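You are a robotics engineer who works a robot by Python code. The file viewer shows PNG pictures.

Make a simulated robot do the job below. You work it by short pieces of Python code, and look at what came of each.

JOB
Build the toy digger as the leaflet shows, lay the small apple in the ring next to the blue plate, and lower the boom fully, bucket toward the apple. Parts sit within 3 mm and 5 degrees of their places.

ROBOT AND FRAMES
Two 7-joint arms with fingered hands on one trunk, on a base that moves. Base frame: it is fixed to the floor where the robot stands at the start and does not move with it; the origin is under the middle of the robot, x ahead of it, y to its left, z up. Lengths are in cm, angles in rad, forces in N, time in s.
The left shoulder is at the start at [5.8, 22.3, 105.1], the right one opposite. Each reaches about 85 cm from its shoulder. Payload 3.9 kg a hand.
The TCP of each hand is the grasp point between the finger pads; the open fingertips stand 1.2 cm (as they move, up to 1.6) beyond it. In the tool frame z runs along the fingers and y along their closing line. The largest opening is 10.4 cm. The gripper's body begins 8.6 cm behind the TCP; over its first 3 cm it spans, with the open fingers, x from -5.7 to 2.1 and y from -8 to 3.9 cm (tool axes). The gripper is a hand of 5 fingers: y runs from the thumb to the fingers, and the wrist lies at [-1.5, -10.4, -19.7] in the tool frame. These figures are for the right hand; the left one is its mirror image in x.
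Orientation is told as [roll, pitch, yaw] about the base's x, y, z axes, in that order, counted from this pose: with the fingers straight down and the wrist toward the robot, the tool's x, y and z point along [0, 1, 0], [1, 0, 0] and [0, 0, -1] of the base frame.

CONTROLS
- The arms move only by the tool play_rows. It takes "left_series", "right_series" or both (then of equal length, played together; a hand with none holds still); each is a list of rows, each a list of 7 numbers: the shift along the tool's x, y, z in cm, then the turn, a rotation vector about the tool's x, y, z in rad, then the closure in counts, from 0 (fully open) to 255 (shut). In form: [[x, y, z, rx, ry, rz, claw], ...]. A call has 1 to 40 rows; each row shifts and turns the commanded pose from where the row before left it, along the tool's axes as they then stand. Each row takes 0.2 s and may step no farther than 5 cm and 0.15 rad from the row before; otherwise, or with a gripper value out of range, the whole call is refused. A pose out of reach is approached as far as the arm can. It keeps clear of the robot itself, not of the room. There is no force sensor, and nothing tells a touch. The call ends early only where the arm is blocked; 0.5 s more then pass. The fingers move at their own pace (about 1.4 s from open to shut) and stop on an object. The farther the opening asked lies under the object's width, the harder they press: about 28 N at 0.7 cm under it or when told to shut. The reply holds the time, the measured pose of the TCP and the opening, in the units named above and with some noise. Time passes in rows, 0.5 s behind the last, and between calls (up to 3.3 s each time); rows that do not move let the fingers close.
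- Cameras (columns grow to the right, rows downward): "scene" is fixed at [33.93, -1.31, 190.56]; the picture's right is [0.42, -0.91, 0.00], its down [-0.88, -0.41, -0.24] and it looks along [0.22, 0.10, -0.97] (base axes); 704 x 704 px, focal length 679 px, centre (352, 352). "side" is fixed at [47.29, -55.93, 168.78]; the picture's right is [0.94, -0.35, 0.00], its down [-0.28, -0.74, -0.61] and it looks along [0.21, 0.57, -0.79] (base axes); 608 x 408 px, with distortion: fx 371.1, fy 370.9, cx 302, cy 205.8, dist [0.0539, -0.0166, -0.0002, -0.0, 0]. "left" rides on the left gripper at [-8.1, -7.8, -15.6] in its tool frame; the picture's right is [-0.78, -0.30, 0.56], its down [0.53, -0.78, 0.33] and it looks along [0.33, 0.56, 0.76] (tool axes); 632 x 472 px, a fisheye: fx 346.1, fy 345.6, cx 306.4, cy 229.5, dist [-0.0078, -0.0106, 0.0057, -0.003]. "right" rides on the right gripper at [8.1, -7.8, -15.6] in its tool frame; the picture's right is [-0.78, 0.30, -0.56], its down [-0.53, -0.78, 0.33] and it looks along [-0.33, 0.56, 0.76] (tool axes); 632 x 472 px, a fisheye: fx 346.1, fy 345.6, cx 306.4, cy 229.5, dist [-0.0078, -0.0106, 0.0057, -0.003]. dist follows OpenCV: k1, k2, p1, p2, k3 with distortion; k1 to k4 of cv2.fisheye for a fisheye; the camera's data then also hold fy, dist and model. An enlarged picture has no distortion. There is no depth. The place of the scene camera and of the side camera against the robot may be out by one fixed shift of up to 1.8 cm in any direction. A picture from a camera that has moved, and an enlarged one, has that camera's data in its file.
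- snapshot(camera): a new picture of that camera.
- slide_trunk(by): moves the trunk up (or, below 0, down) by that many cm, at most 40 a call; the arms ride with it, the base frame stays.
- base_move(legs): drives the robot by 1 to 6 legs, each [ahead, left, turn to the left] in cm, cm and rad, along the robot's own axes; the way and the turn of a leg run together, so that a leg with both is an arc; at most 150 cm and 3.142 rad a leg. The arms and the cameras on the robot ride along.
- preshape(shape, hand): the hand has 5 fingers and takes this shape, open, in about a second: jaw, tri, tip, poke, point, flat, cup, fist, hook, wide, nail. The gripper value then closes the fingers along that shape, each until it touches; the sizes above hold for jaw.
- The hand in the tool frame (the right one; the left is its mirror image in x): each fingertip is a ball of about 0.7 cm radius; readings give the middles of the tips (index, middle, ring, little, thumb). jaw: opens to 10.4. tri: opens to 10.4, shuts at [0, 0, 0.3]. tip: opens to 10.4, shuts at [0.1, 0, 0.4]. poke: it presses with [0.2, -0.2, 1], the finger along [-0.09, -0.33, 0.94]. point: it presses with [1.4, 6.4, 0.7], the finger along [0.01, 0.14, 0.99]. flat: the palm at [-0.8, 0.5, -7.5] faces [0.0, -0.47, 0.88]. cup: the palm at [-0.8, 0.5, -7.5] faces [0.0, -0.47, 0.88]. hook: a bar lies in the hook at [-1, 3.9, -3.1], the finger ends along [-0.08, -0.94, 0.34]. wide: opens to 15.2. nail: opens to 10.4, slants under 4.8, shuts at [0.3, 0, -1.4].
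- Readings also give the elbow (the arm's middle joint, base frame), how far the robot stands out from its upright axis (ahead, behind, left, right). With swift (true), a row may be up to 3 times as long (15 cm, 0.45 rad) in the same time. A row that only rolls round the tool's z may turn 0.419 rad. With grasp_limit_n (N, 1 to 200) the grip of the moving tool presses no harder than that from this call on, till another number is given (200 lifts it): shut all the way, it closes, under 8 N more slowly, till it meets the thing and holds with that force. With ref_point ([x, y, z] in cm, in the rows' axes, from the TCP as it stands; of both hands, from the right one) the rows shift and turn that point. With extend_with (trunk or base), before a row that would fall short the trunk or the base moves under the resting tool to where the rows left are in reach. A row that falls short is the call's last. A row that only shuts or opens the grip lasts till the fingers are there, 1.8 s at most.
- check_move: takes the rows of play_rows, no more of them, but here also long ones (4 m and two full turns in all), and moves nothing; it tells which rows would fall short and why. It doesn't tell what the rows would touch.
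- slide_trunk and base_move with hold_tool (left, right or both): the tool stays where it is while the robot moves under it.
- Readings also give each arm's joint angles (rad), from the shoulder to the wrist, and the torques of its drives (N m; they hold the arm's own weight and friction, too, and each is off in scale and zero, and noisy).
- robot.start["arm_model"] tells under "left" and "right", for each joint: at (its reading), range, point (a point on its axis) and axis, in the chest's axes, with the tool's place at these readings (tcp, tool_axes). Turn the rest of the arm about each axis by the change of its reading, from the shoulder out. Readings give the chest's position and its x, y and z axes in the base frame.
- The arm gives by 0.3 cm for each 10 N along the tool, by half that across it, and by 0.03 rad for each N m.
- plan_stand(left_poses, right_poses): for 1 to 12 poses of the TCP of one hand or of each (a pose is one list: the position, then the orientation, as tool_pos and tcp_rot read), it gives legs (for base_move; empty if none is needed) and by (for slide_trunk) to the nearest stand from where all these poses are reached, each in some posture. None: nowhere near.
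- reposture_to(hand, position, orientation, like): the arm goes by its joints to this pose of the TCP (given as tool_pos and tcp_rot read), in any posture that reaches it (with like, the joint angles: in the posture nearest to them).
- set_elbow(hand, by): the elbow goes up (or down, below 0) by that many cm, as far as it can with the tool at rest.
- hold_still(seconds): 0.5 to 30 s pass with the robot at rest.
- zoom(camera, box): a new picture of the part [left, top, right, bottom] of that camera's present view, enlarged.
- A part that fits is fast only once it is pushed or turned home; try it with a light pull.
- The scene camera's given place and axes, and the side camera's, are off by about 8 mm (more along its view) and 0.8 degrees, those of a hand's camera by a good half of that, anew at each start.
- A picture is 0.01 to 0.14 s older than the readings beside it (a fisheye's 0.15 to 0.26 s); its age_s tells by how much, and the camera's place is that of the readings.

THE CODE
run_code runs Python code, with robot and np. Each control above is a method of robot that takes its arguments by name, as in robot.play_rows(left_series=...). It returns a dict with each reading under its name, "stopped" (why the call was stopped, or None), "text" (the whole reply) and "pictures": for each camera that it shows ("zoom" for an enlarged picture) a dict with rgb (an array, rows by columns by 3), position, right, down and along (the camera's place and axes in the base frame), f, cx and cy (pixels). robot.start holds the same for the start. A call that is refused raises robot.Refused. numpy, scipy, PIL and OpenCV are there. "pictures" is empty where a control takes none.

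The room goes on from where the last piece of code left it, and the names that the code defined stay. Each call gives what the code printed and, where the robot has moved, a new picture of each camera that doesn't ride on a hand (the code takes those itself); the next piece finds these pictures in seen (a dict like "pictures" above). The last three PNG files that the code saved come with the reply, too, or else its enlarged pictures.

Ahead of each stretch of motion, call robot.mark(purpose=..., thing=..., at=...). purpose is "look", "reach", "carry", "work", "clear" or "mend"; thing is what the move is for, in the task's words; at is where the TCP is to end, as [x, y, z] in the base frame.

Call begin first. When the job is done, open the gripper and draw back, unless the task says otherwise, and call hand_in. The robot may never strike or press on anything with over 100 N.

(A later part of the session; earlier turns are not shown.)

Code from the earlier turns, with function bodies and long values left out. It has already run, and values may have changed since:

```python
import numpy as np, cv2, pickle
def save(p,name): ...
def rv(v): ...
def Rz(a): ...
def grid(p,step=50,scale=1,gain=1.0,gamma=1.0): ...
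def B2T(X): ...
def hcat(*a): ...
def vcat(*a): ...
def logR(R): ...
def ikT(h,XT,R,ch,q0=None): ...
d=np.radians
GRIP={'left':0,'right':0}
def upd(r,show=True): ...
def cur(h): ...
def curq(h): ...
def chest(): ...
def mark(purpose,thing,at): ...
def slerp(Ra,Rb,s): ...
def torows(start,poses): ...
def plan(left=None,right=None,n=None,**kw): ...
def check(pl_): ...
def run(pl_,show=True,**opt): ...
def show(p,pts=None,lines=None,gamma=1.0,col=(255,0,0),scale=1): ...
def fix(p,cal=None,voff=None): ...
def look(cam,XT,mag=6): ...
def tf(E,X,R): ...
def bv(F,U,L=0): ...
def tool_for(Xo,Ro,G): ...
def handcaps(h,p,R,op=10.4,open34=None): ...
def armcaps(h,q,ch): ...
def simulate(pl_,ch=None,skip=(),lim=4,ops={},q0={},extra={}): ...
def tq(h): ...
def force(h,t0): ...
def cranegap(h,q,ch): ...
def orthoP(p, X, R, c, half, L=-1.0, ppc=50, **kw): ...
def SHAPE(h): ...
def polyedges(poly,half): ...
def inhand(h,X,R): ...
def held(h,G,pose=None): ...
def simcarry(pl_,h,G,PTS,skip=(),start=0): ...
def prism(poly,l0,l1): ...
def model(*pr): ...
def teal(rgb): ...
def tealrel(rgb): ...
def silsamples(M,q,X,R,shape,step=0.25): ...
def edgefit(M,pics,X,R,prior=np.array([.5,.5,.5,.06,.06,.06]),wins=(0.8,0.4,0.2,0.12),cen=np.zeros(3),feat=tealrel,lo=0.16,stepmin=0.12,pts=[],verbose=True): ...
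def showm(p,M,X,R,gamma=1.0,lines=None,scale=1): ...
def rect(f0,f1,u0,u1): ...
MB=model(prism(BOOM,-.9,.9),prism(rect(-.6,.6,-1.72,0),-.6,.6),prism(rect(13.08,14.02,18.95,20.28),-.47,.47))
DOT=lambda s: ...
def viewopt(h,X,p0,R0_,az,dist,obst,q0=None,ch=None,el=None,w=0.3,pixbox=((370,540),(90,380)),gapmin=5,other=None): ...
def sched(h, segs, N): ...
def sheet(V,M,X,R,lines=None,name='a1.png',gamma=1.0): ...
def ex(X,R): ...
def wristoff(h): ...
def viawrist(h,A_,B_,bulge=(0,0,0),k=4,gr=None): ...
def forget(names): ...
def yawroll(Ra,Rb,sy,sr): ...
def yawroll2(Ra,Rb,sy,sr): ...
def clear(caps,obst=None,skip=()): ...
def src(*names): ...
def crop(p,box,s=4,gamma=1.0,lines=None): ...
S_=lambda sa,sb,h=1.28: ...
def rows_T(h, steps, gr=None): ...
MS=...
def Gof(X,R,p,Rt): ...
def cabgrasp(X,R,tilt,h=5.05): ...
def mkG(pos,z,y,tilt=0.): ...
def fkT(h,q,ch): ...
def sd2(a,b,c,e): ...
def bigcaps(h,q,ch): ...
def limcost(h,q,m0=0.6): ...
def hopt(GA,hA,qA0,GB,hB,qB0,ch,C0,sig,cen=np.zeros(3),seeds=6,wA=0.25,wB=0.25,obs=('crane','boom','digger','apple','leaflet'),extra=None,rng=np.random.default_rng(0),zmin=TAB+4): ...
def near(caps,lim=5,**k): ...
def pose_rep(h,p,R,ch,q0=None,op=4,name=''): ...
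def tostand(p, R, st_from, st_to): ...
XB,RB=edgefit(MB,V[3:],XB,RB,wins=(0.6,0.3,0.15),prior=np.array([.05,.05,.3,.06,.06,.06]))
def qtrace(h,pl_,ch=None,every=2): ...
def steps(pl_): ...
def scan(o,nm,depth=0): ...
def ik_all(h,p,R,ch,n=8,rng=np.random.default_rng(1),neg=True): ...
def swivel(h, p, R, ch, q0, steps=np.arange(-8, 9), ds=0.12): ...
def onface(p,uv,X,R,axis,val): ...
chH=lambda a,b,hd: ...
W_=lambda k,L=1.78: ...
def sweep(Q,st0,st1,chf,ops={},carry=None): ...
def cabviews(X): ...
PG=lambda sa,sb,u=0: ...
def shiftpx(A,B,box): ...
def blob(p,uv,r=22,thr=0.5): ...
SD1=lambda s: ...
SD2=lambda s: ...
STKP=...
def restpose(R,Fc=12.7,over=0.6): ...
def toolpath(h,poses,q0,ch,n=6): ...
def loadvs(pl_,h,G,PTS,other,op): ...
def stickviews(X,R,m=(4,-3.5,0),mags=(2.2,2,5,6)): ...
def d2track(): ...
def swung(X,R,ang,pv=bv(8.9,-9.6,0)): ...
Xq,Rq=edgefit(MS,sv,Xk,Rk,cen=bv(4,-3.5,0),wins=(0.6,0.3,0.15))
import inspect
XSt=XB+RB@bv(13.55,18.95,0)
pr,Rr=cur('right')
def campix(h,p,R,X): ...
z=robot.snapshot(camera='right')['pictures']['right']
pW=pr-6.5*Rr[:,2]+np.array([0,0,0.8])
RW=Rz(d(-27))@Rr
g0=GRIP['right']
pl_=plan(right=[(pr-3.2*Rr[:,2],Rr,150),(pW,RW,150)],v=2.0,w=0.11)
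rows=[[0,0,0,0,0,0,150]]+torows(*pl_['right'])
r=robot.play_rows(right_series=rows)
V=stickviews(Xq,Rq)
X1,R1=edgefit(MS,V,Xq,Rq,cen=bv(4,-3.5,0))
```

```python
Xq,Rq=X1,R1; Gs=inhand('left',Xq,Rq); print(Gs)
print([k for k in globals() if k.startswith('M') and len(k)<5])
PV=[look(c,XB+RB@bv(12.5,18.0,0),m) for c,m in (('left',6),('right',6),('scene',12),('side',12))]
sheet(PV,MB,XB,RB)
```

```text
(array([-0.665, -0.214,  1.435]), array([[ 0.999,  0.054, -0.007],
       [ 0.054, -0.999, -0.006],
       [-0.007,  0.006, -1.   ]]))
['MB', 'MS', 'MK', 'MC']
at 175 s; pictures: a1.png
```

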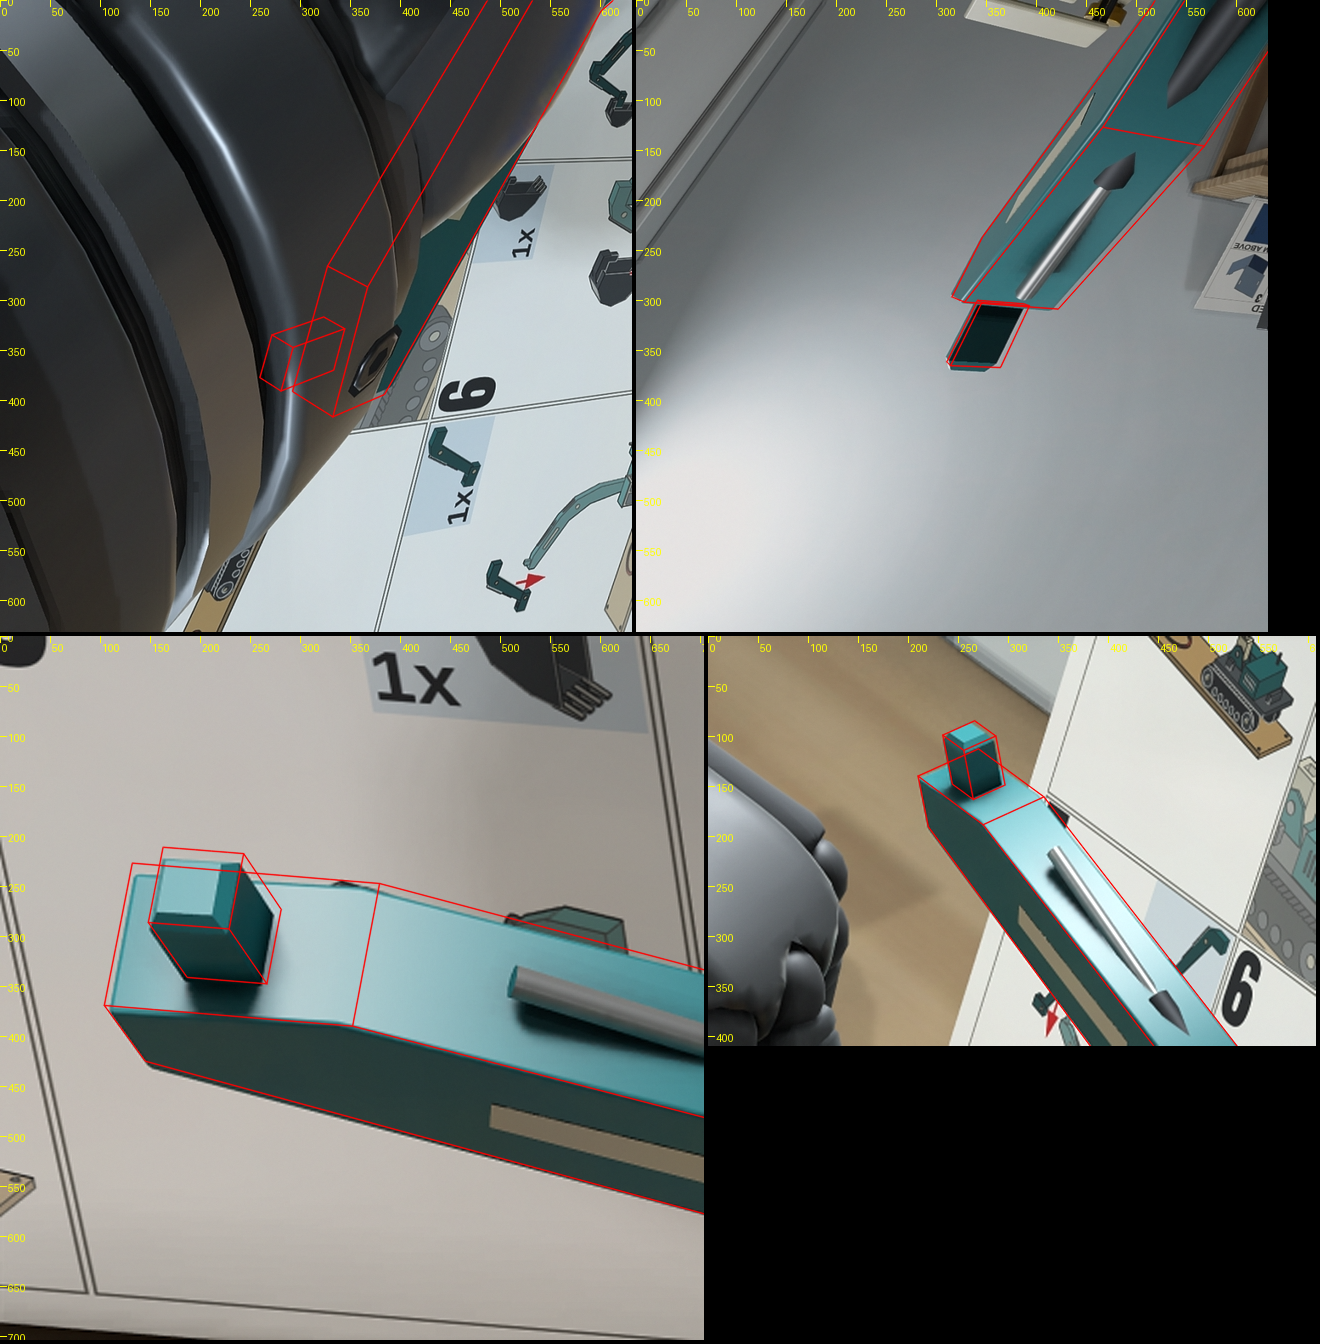

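```python
U=RB[:,2]
pH,RH=tool_for(XSt+2.9*U,RB,Gs)
p1,R1_=tool_for(np.array([61.5,11.5,109.3]),slerp(Rq,RB,0.55),Gs)
p2,R2_=tool_for(XSt+np.array([-3.0,0,3.9]),RB,Gs)
pl_=plan(left=[(p1,R1_),(p2,R2_),(pH,RH,None,1.6)],v=3.0,w=0.11)
Q=simulate(pl_,ops={'left':1.8}); simcarry(pl_,'left',Gs,STKP); steps(pl_); qtrace('left',pl_); check(pl_)
```

```text
sim left 14 rows err 0.00 margin 0.68 [ 1.61  0.41 -1.47  1.32  1.25 -1.11  0.63] elbow [ 37.  33. 126.]
  near: {('left', 'boom'): (1.9, 'indextip', 12)} arm-arm (np.float64(9.0), 'middletip', 'thumbtip', 2)
  load near: {'boom': (1.4, 13), 'other': (4.3, 0)}
left 14 max step 2.37 cm 0.105 rad
0 [ 55.   1. 109.] [ 1.61  0.47 -1.45  1.83  1.76 -1.12 -0.03] m 0.68 e 0.00 [ 35.  35. 126.]
2 [ 57.   5. 110.] [ 1.6   0.54 -1.43  1.82  1.68 -1.12  0.09] m 0.69 e 0.00 [ 34.  36. 125.]
4 [ 60.   9. 110.] [ 1.62  0.59 -1.44  1.79  1.59 -1.12  0.22] m 0.72 e 0.00 [ 32.  37. 126.]
6 [ 63.  12. 111.] [ 1.63  0.61 -1.45  1.74  1.49 -1.12  0.37] m 0.78 e 0.00 [ 32.  38. 126.]
8 [ 67.  15. 111.] [ 1.64  0.57 -1.47  1.63  1.38 -1.12  0.53] m 0.88 e 0.00 [ 33.  37. 126.]
10 [ 71.  17. 111.] [ 1.64  0.5  -1.49  1.5   1.28 -1.13  0.66] m 0.88 e 0.00 [ 34.  35. 127.]
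12 [ 74.  18. 110.] [ 1.62  0.43 -1.48  1.35  1.25 -1.12  0.64] m 0.83 e 0.00 [ 36.  34. 126.]
13 [ 74.  18. 110.] [ 1.61  0.41 -1.47  1.32  1.25 -1.11  0.63] m 0.81 e 0.00 [ 37.  33. 126.]
every row is in reach
left fingertips at the last pose, as now bent (base frame): [[64.8, 42.5, 109.2], [64.2, 44.1, 109.2], [61.7, 45.3, 116.1], [61.3, 46.4, 116.5], [61.7, 42.2, 109.3]]
at 175 s; pictures: scene, side
```

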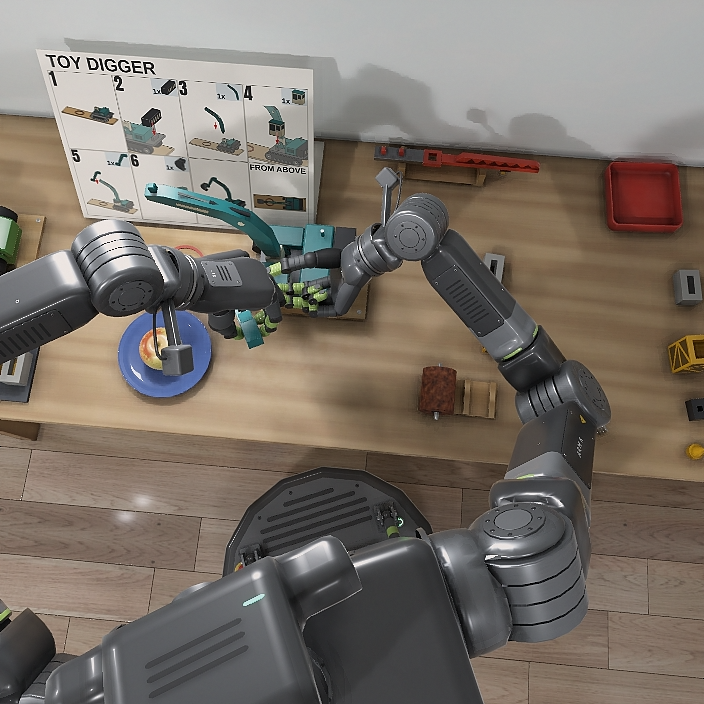

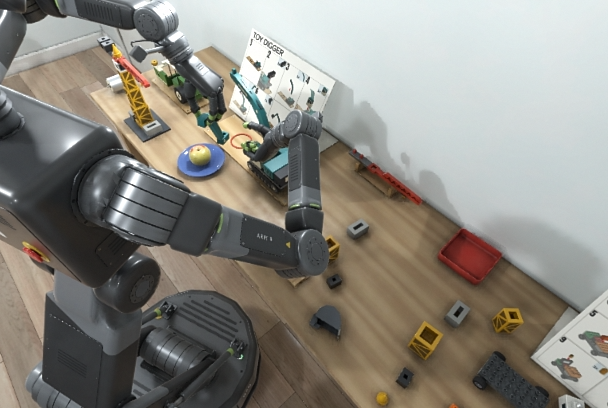

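```python
mark('carry','stick',tool_for(XSt,RB,Gs)[0])
run(pl_)
Xh,Rh=held('left',Gs)
V=stickviews(Xh,Rh,m=(3.5,-4,0),mags=(2.0,3,6,6)); X1,R1=edgefit(MS,V,Xh,Rh,cen=bv(4,-3.5,0))
print('rel to seat',RB.T@(X1-XSt),np.degrees(logR(RB.T@R1)))
sheet(V,MS,X1,R1)
```

```text
t 179.0 base [20.246 -9.986  0.391] chest [ 17.41  -10.891 124.4  ]
  left [ 74.322  18.097 109.68 ] y [0.999 0.038 0.009] z [ 0.011 -0.049 -0.999] open 1.48 q [ 1.93  0.37 -2.01  1.34  1.59 -0.8   0.71]
  right [64.788 -0.396 98.54 ] y [-0.205 -0.11  -0.973] z [-0.197  0.978 -0.069] open 4.21 q [ 0.51  0.57 -0.43  1.75  1.49 -1.46  2.47]
  miss left [-0.071  0.129  0.072] [-0.005 -0.001  0.006]
fit shift [-0.134 -0.192 -0.175] turn deg [-1.146 -0.531  2.868] [('left', 73, 0.053), ('right', 138, 0.079), ('scene', 71, 0.097), ('side', 130, 0.047)]
   sd [0.007 0.014 0.013] [0.089 0.166 0.282]
rel to seat [0.001 0.043 2.877] [-0.746  1.367  3.213]
at 179 s; pictures: scene, side, a1.png
```

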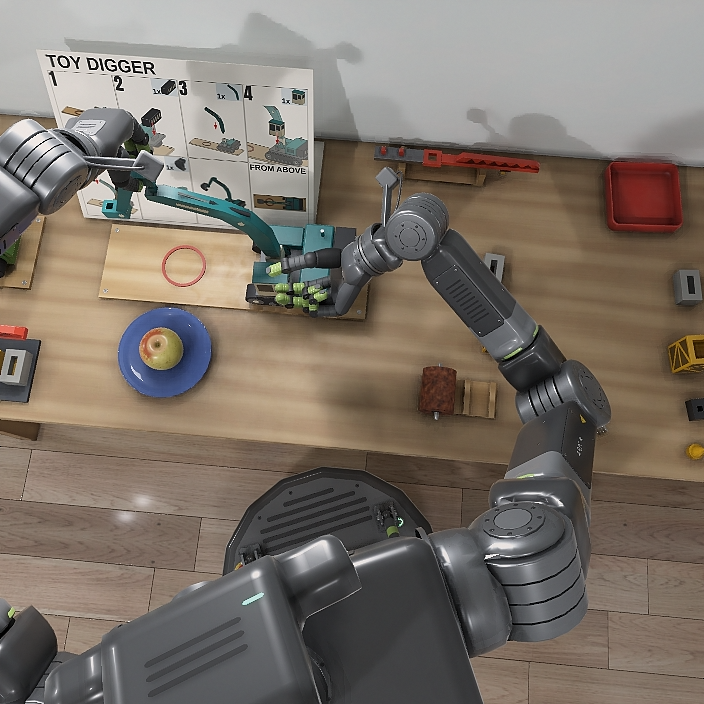

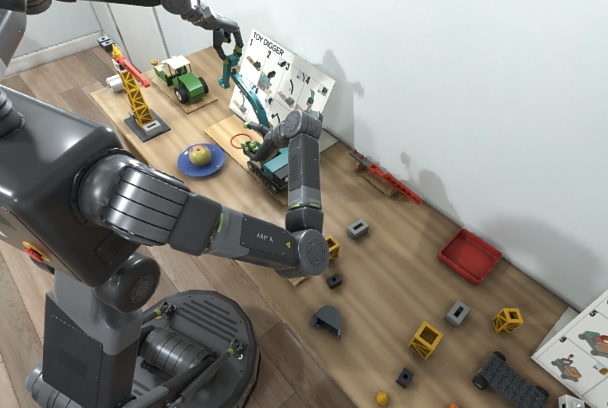

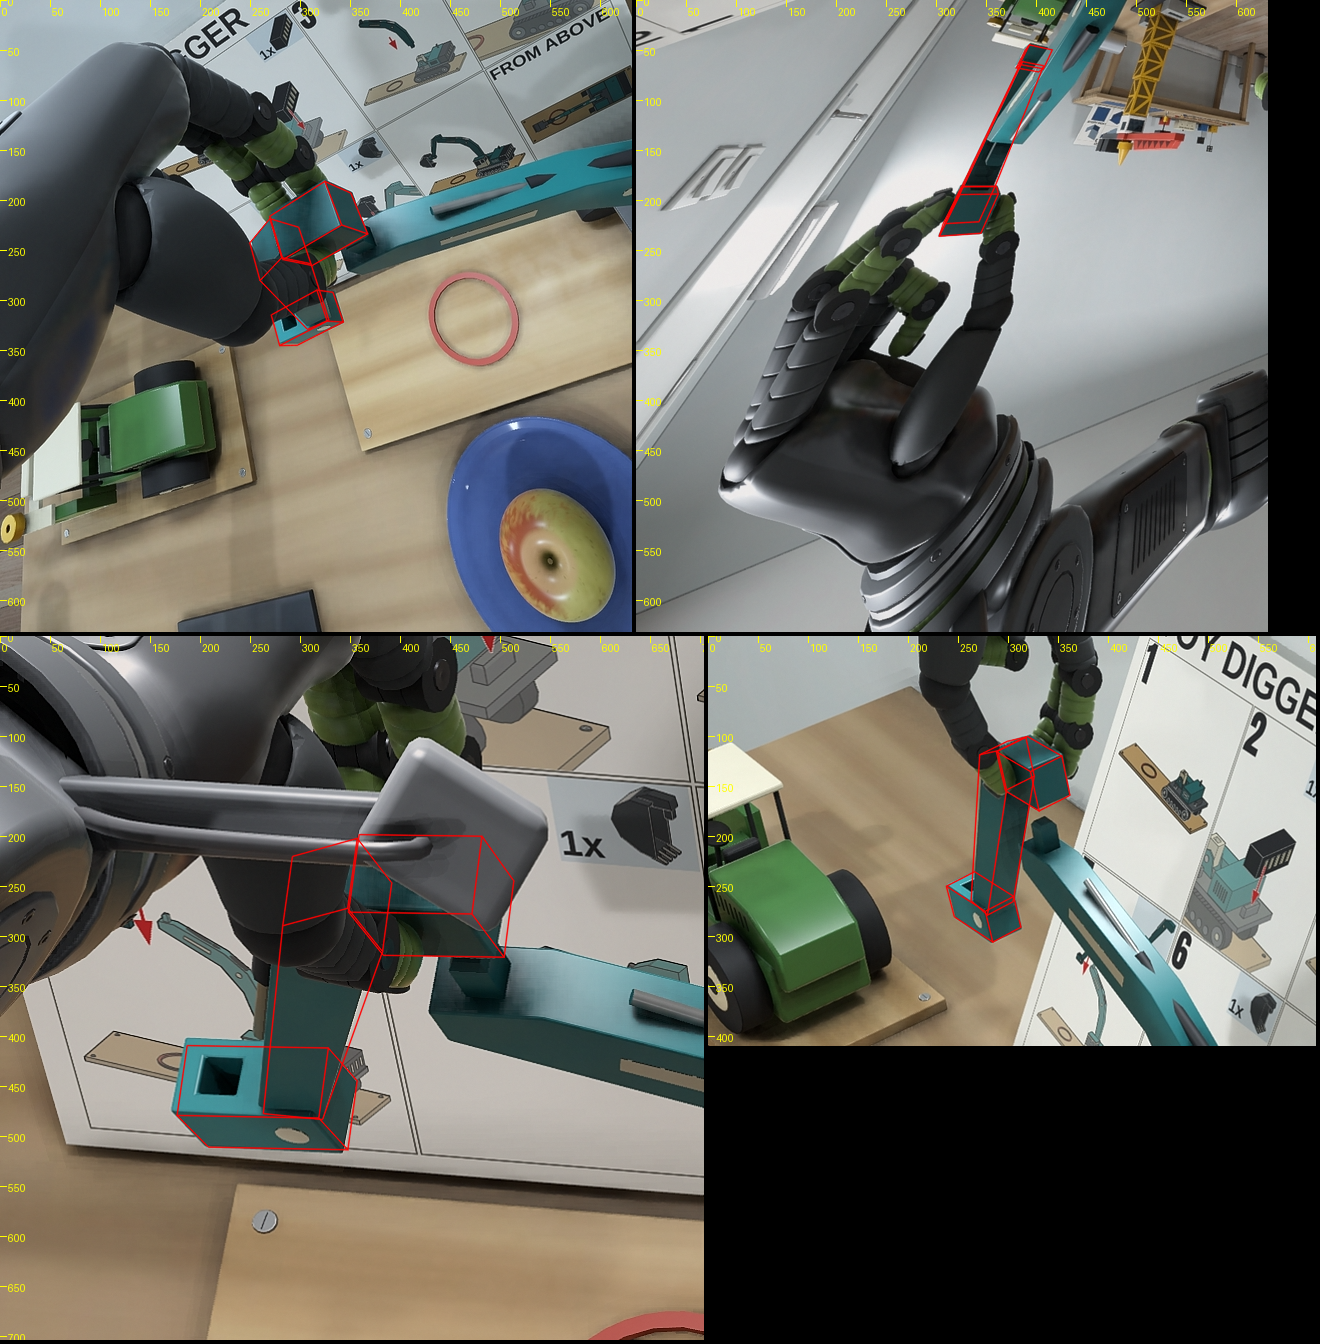

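```python
Xh,Rh=X1,R1
PV=[look(c,XSt+1.8*U,m) for c,m in (('left',5),('right',8),('scene',12),('side',14))]
Xb2,Rb2=edgefit(MB,PV,XB,RB,cen=bv(13.55,18.95,0),prior=np.array([.2,.2,.2,.005,.005,.005]),wins=(0.2,0.12))
V2=PV+V
X2,R2=edgefit(MS,V2,Xh,Rh,cen=bv(1,0,0),wins=(0.2,0.12))
XSt2=Xb2+Rb2@bv(13.55,18.95,0); print('seat',XSt2,'rel',Rb2.T@(X2-XSt2),np.degrees(logR(Rb2.T@R2)))
ims=[]
for p in PV:
    q=fix(p); cam=Rb2.T@(B2T(q['position'])-Xb2)
    ln=tf([(a,b) for a,b,n1,n2 in MB[1] if (cam-a)@n1>0 or (cam-a)@n2>0],Xb2,Rb2)
    ims.append(showm(p,MS,X2,R2,lines=ln,gamma=0.7))
save(vcat(hcat(ims[0],ims[1]),hcat(ims[2],ims[3])),'a1.png')
```

```text
fit shift [-0.057 -0.061 -0.05 ] turn deg [-0.128 -0.9   -0.257] [('left', 34, 0.018), ('right', 36, 0.016), ('scene', 43, 0.008), ('side', 39, 0.011)]
   sd [0.012 0.02  0.02 ] [0.292 0.359 0.228]
fit shift [ 0.009 -0.034  0.027] turn deg [-0.022  0.375 -0.557] [('left', 52, 0.044), ('right', 85, 0.026), ('scene', 22, 0.104), ('side', 95, 0.035), ('left', 75, 0.041), ('right', 138, 0.095), ('scene', 70, 0.119), ('side', 129, 0.043)]
   sd [0.007 0.011 0.011] [0.063 0.139 0.22 ]
seat [ 74.202  17.066 105.254] rel [ 0.021 -0.06   2.954] [0.542 1.263 2.974]
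at 179 s; pictures: a1.png
```

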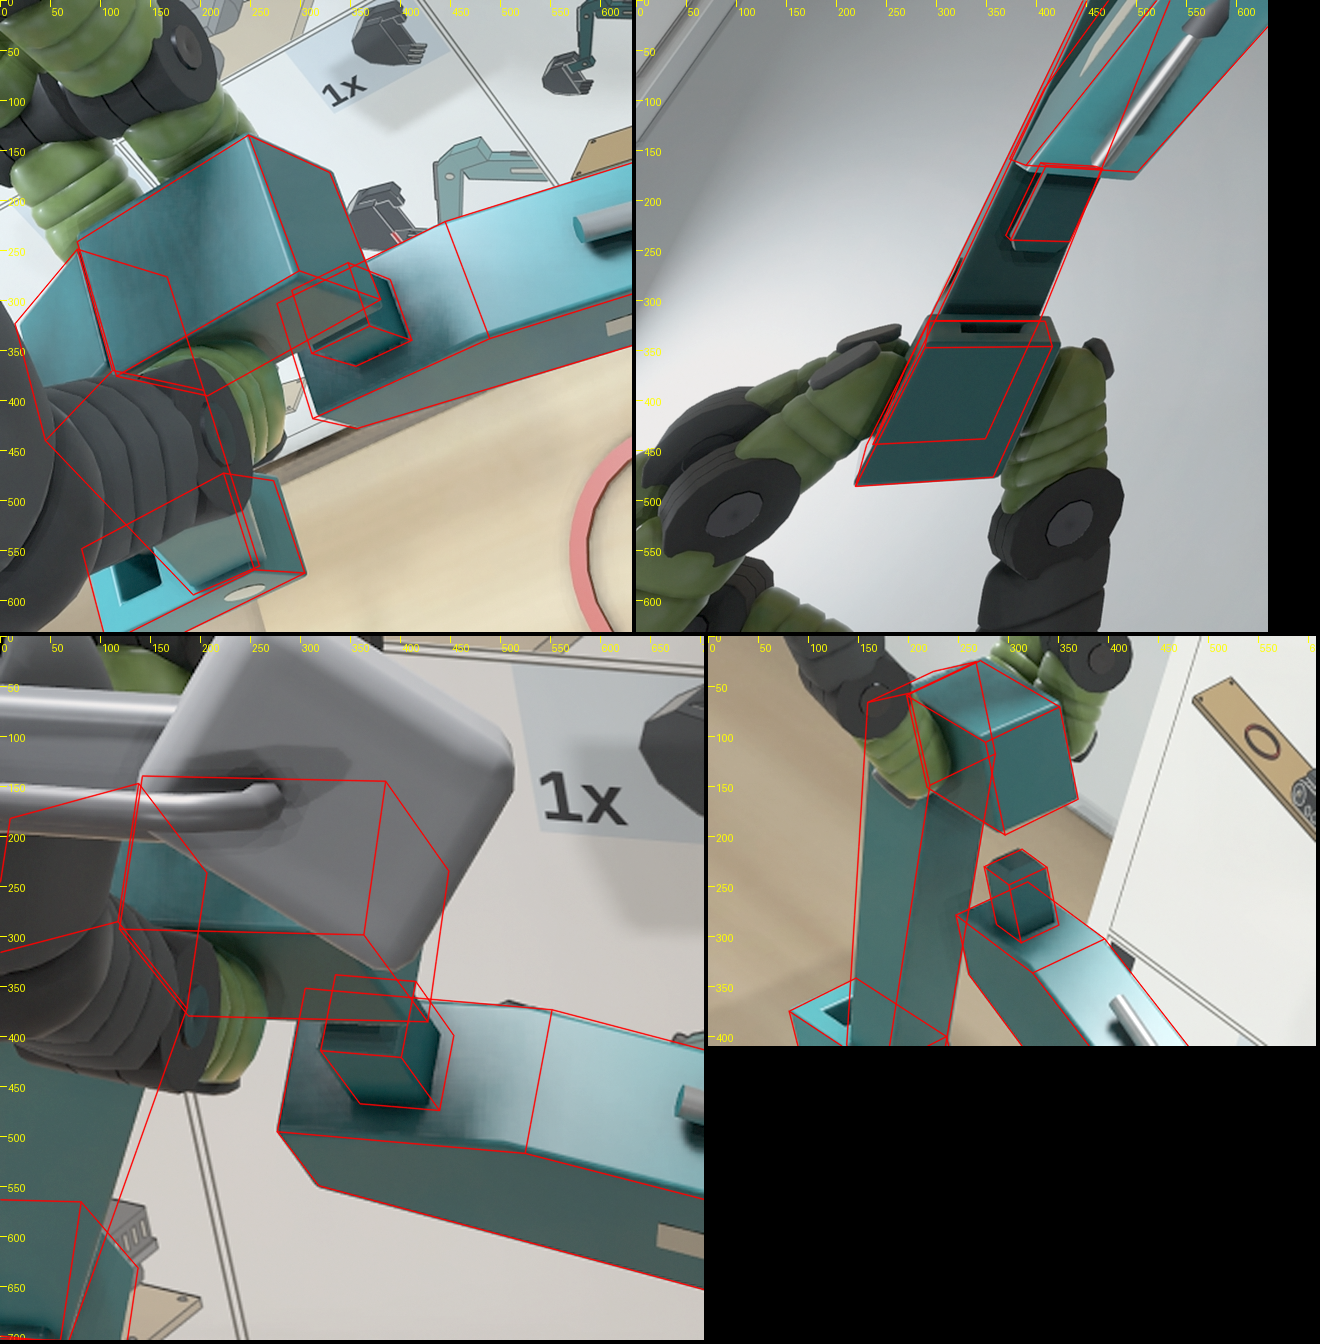

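```python
p=look('right',XSt+2.0*U,14)
sq=lambda X,R,h,u:[(X+R@bv(h*a,u,h*b),X+R@bv(h*c,u,h*e)) for (a,b),(c,e) in zip([(1,1),(1,-1),(-1,-1),(-1,1)],[(1,-1),(-1,-1),(-1,1),(1,1)])]
ln=sq(X2,R2,0.5,0)+sq(XSt2,Rb2,0.45,1.4)+[(XSt2,XSt2+4*Rb2[:,2])]
a=show(p,None,ln,gamma=0.6); b=grid(p,gamma=0.5)
save(hcat(a,b),'a1.png')
print(MS[0].shape if hasattr(MS[0],'shape') else type(MS[0]))
```

```text
<class 'list'>
at 179 s; pictures: a1.png
```

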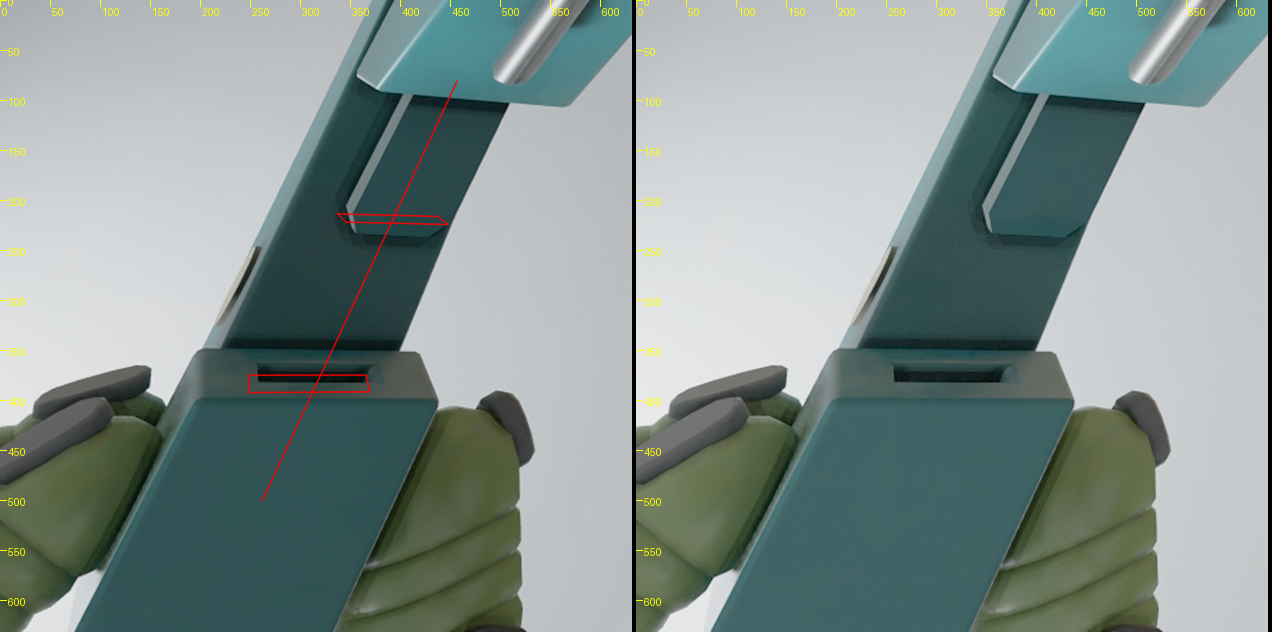

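```python
Gs=inhand('left',X2,R2); Rt=Rb2@rv(d(np.array([0.2,0.2,0.3])))
XSt2=XSt2+0.02*Rb2[:,0]
pc,Rc_=cur('left'); off=pc-pl_['left'][1][-1][0]; print('offset to command',off)
t0=tq('left'); pre=dict(right=look('right',XSt+0.5*U,10),side=look('side',XSt+0.5*U,14))
Ub=Rb2[:,2]
poses=[]
for u,f in ((2.65,0.45),(2.2,1),(1.8,1),(1.45,1),(1.1,1),(0.75,1),(0.45,1)):
    pa,Ra=tool_for(X2*(1-f)+XSt2*f+(u-2.95*(1-f))*Ub,slerp(R2,Rt,f),Gs); poses.append((pa,Ra,255))
pl_={'left':((pc,Rc_,255),poses)}; steps(pl_)
run(pl_); print('force',force('left',t0))
Xh,Rh=held('left',Gs); print('expected rel',Rb2.T@(Xh-XSt2))
PV=[look(c,XSt+0.5*U,m) for c,m in (('left',5),('right',10),('scene',12),('side',14))]
def both(PV,Xb,Rb,X,R,gamma=0.7,M=MS):
    ims=[]
    for p in PV:
        q=fix(p); cam=Rb.T@(B2T(q['position'])-Xb)
        ln=tf([(a,b) for a,b,n1,n2 in MB[1] if (cam-a)@n1>0 or (cam-a)@n2>0],Xb,Rb)
        ims.append(showm(p,M,X,R,lines=ln,gamma=gamma))
    save(vcat(hcat(ims[0],ims[1]),hcat(ims[2],ims[3])),'a1.png')
both(PV,Xb2,Rb2,Xh,Rh)
```

```text
offset to command [-0.071  0.129  0.072]
left 7 max step 0.44 cm 0.028 rad
t 180.7 base [20.246 -9.986  0.391] chest [ 17.384 -10.903 124.4  ]
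  left [ 74.302  17.816 107.29 ] y [ 1.    -0.01   0.013] z [ 0.013 -0.029 -0.999] open 1.49 q [ 1.89  0.37 -2.01  1.35  1.55 -0.76  0.68]
  right [64.775 -0.402 98.54 ] y [-0.205 -0.11  -0.973] z [-0.197  0.978 -0.069] open 4.21 q [ 0.51  0.57 -0.43  1.75  1.49 -1.46  2.47]
  miss left [-0.065 -0.147  0.094] [ 0.     0.005 -0.003]
force [-2.939  0.437  2.927]
expected rel [-0.151  0.067  0.541]
at 181 s; pictures: scene, side, a1.png
```

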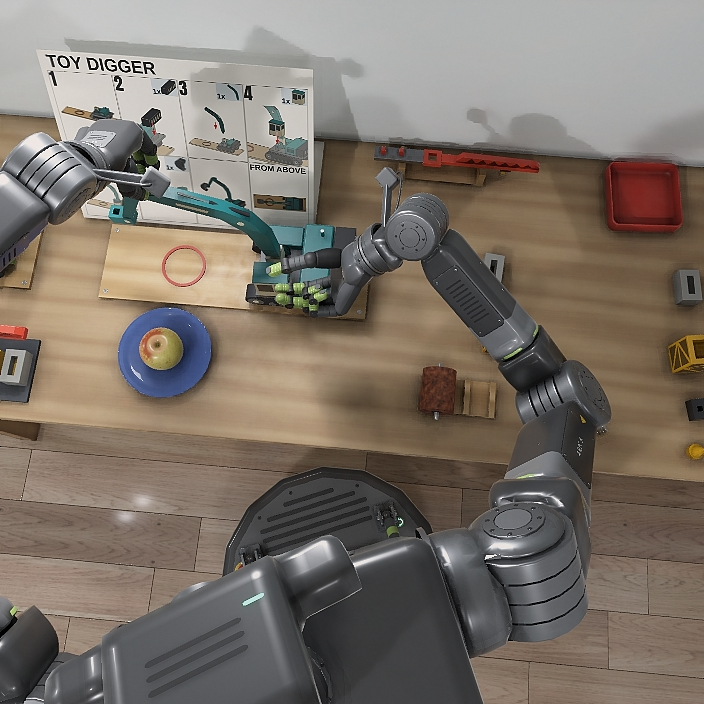

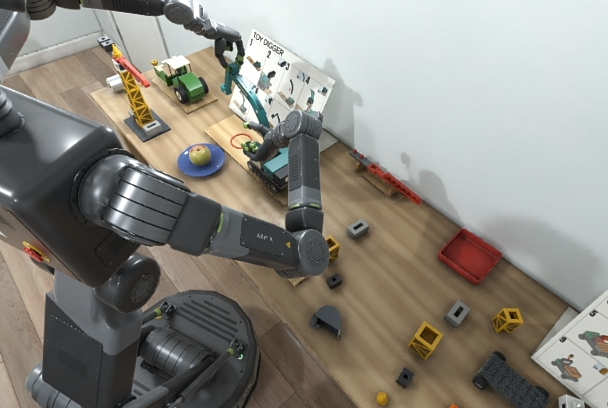

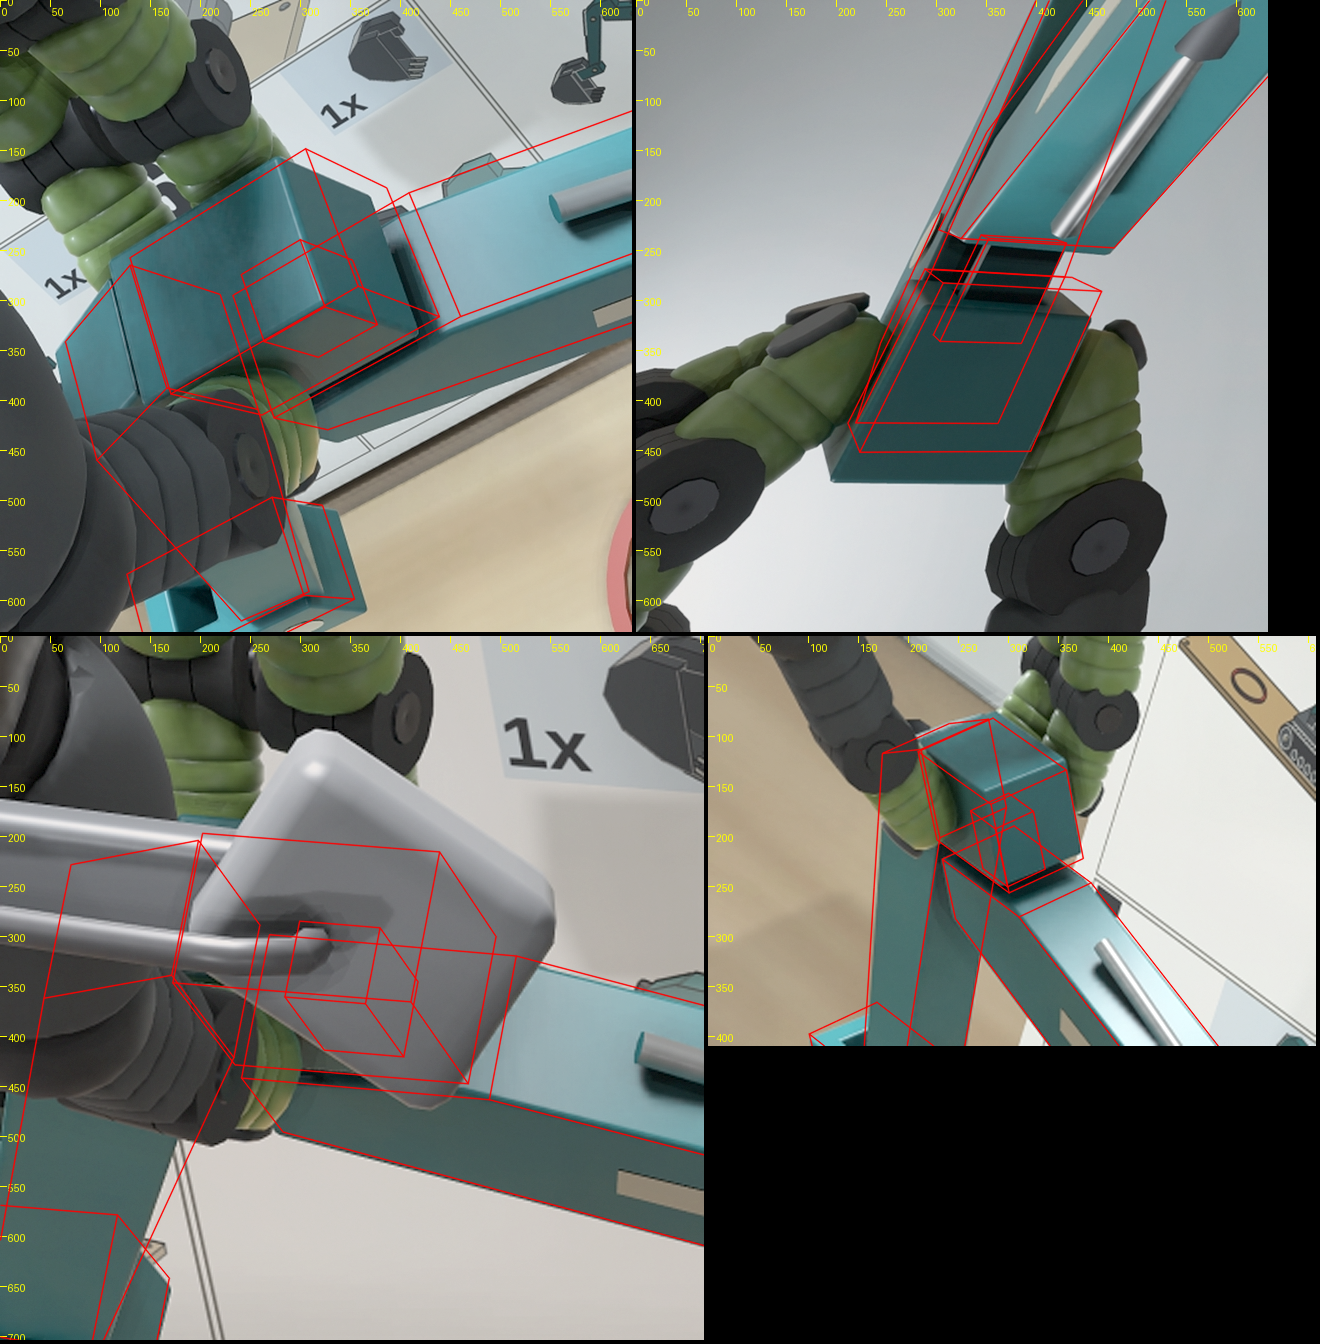

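```python
V=stickviews(Xh,Rh,m=(3.5,-4,0),mags=(2.0,3,6,6))
X3,R3=edgefit(MS,PV+V,Xh,Rh,cen=bv(1,0,0),wins=(0.5,0.3,0.2,0.12))
print('rel',Rb2.T@(X3-XSt2),np.degrees(logR(Rb2.T@R3)))
print('inhand',inhand('left',X3,R3)[0],np.degrees(logR(Gs[1].T@inhand('left',X3,R3)[1])))
both(PV,Xb2,Rb2,X3,R3); sheet(V,MS,X3,R3,name='a2.png')
print(shiftpx(pre['right'],look('right',XSt+0.5*U,10),(450,20,620,200)))
```

```text
fit shift [0.077 0.215 0.036] turn deg [-1.306  1.381 -0.647] [('left', 46, 0.062), ('right', 38, 0.015), ('scene', 24, 0.023), ('side', 71, 0.052), ('left', 73, 0.069), ('right', 106, 0.048), ('scene', 76, 0.048), ('side', 117, 0.033)]
   sd [0.01  0.014 0.014] [0.08  0.155 0.245]
rel [0.065 0.004 0.607] [ 1.842  1.545 -0.412]
inhand [-0.601 -0.132  1.45 ] [ 1.374  1.353 -0.558]
[-1.7 -1.6  1. ]
at 181 s; pictures: a1.png, a2.png
```

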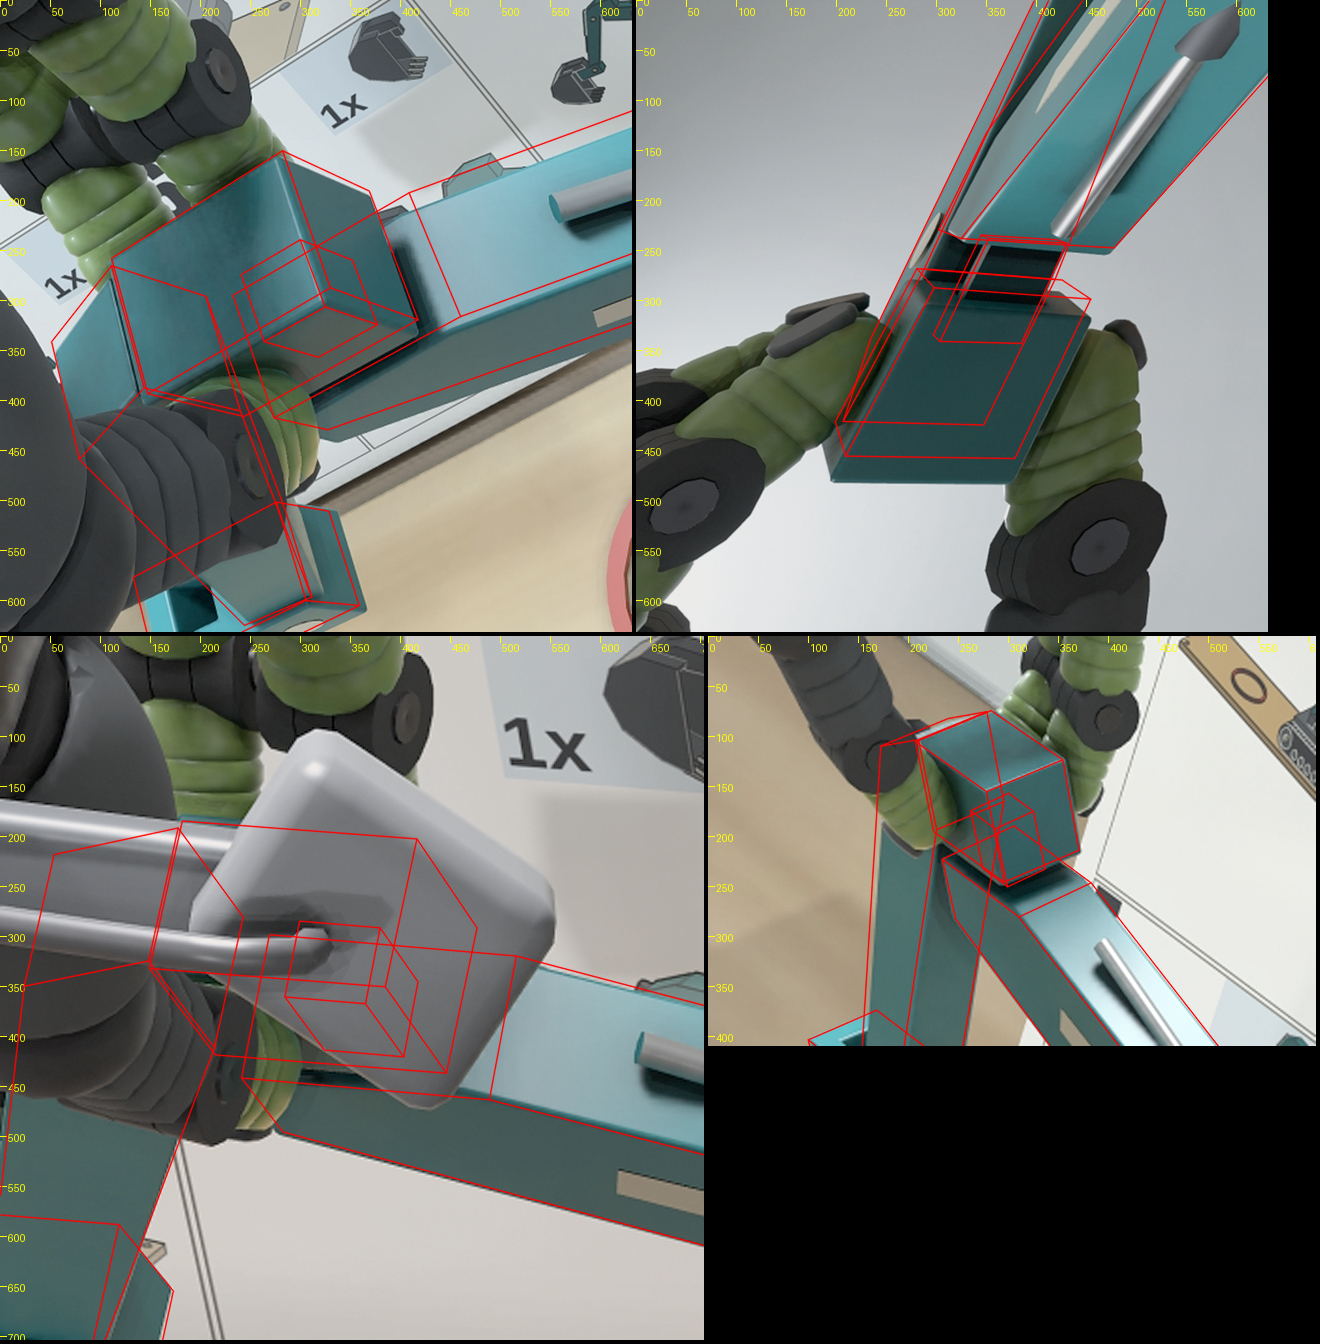

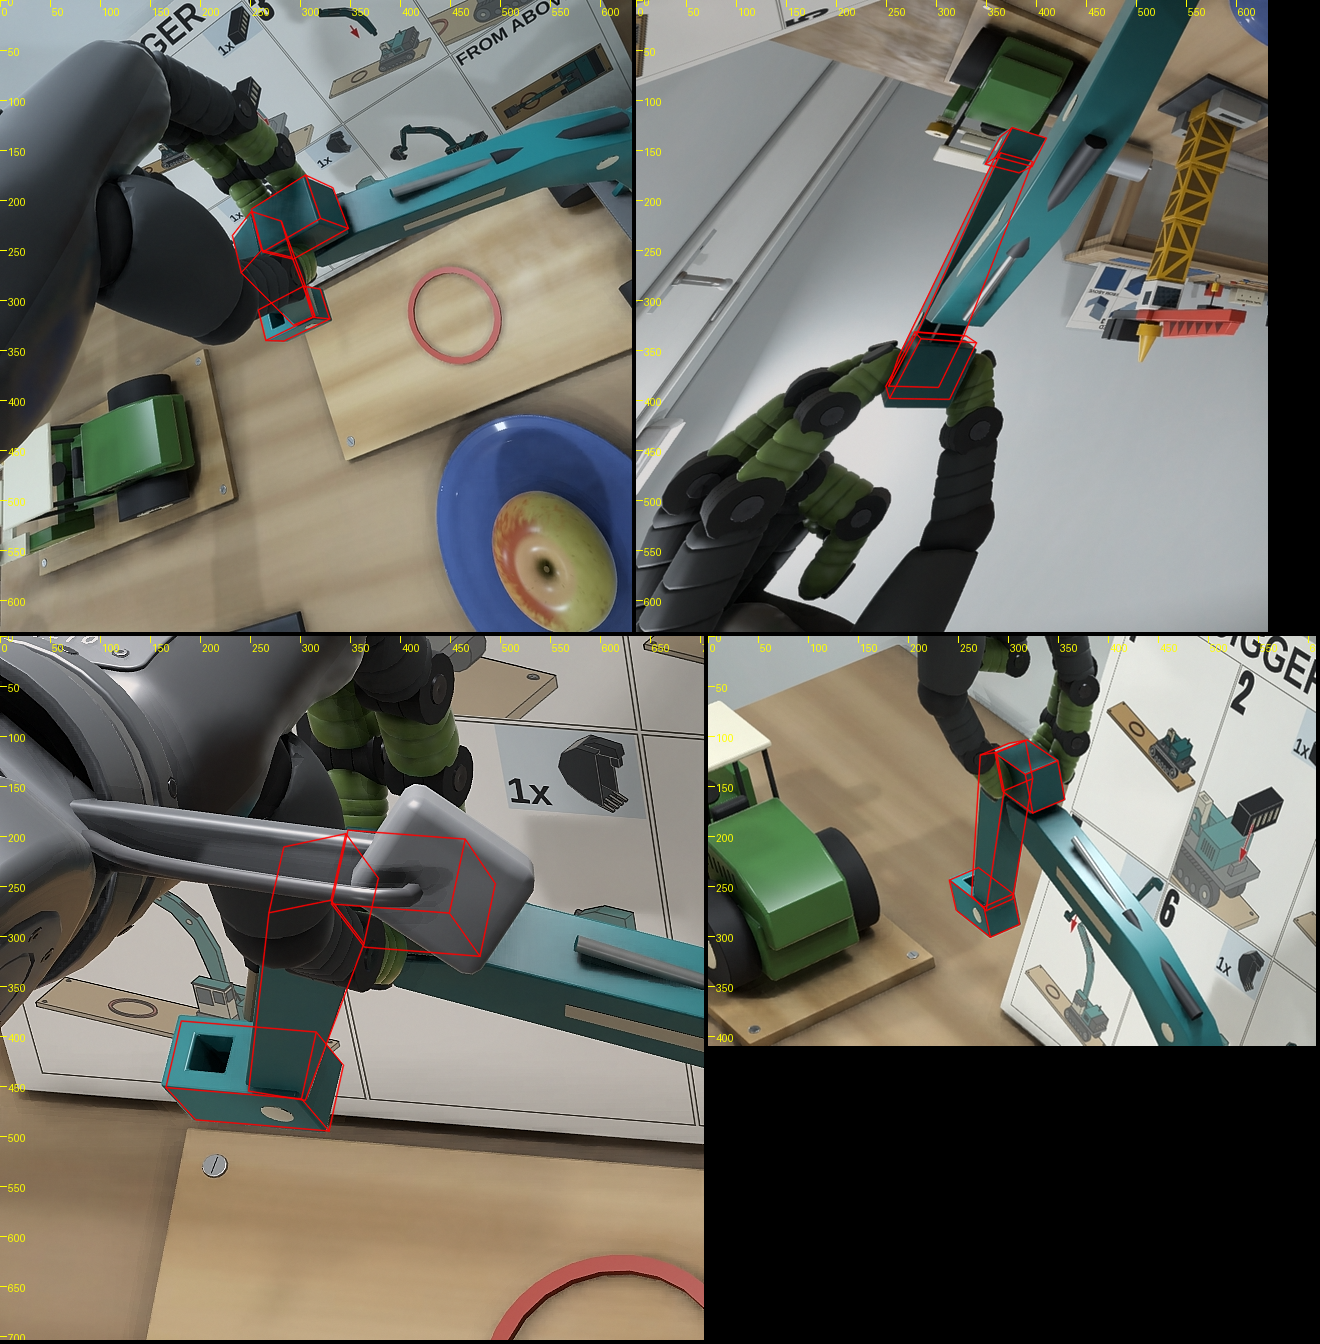

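```python
mark('work','stick',cur('left')[0]-0.7*Ub)
p0_,R0c=cur('left'); piv=X3
def press_rows(h,piv,seq):
    # seq: (shift of the pivot, rotation vector) per row, table frame
    p,R=cur(h); st=(p,R,GRIP[h]); P=[]; piv=np.array(piv,float)
    for dv,ro in seq:
        Rr=rv(np.array(ro,float)); p=piv+np.array(dv)+Rr@(p-piv); piv=piv+np.array(dv); R=Rr@R; P.append((p,R,GRIP[h]))
    return {h:(st,P)}
cor=(Rb2@np.array([0.09,-0.02,0])/2, Rb2@d(np.array([-0.9,-1.5,0.2]))/2)
seq=[(cor[0]-0.15*Ub,cor[1])]*2+[(-0.2*Ub,[0,0,0])]*3
pl_=press_rows('left',piv,seq); run(pl_); print('force',force('left',t0))
post=look('right',XSt+0.5*U,10); print('boom shift px',shiftpx(pre['right'],post,(450,20,620,200)))
save(hcat(grid(post,gamma=0.6),grid(look('left',XSt+0.5*U,5),gamma=0.7),grid(look('side',XSt+0.5*U,14),gamma=0.7)),'a1.png')
```

```text
t 182.2 base [20.236 -9.982  0.393] chest [ 17.451 -10.81  124.37 ]
  left [ 74.413  18.255 106.57 ] y [ 1.    -0.009  0.029] z [ 0.029 -0.003 -1.   ] open 1.42 q [ 1.89  0.36 -2.03  1.36  1.49 -0.74  0.73]
  right [64.745 -0.338 98.54 ] y [-0.203 -0.11  -0.973] z [-0.199  0.978 -0.069] open 4.21 q [ 0.51  0.57 -0.43  1.75  1.49 -1.46  2.47]
  miss left [0.087 0.421 0.164] [ 0.     0.    -0.003]
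force [0.617 2.267 5.259]
boom shift px [  1.7  -12.39   0.98]
at 182 s; pictures: scene, side, a1.png
```

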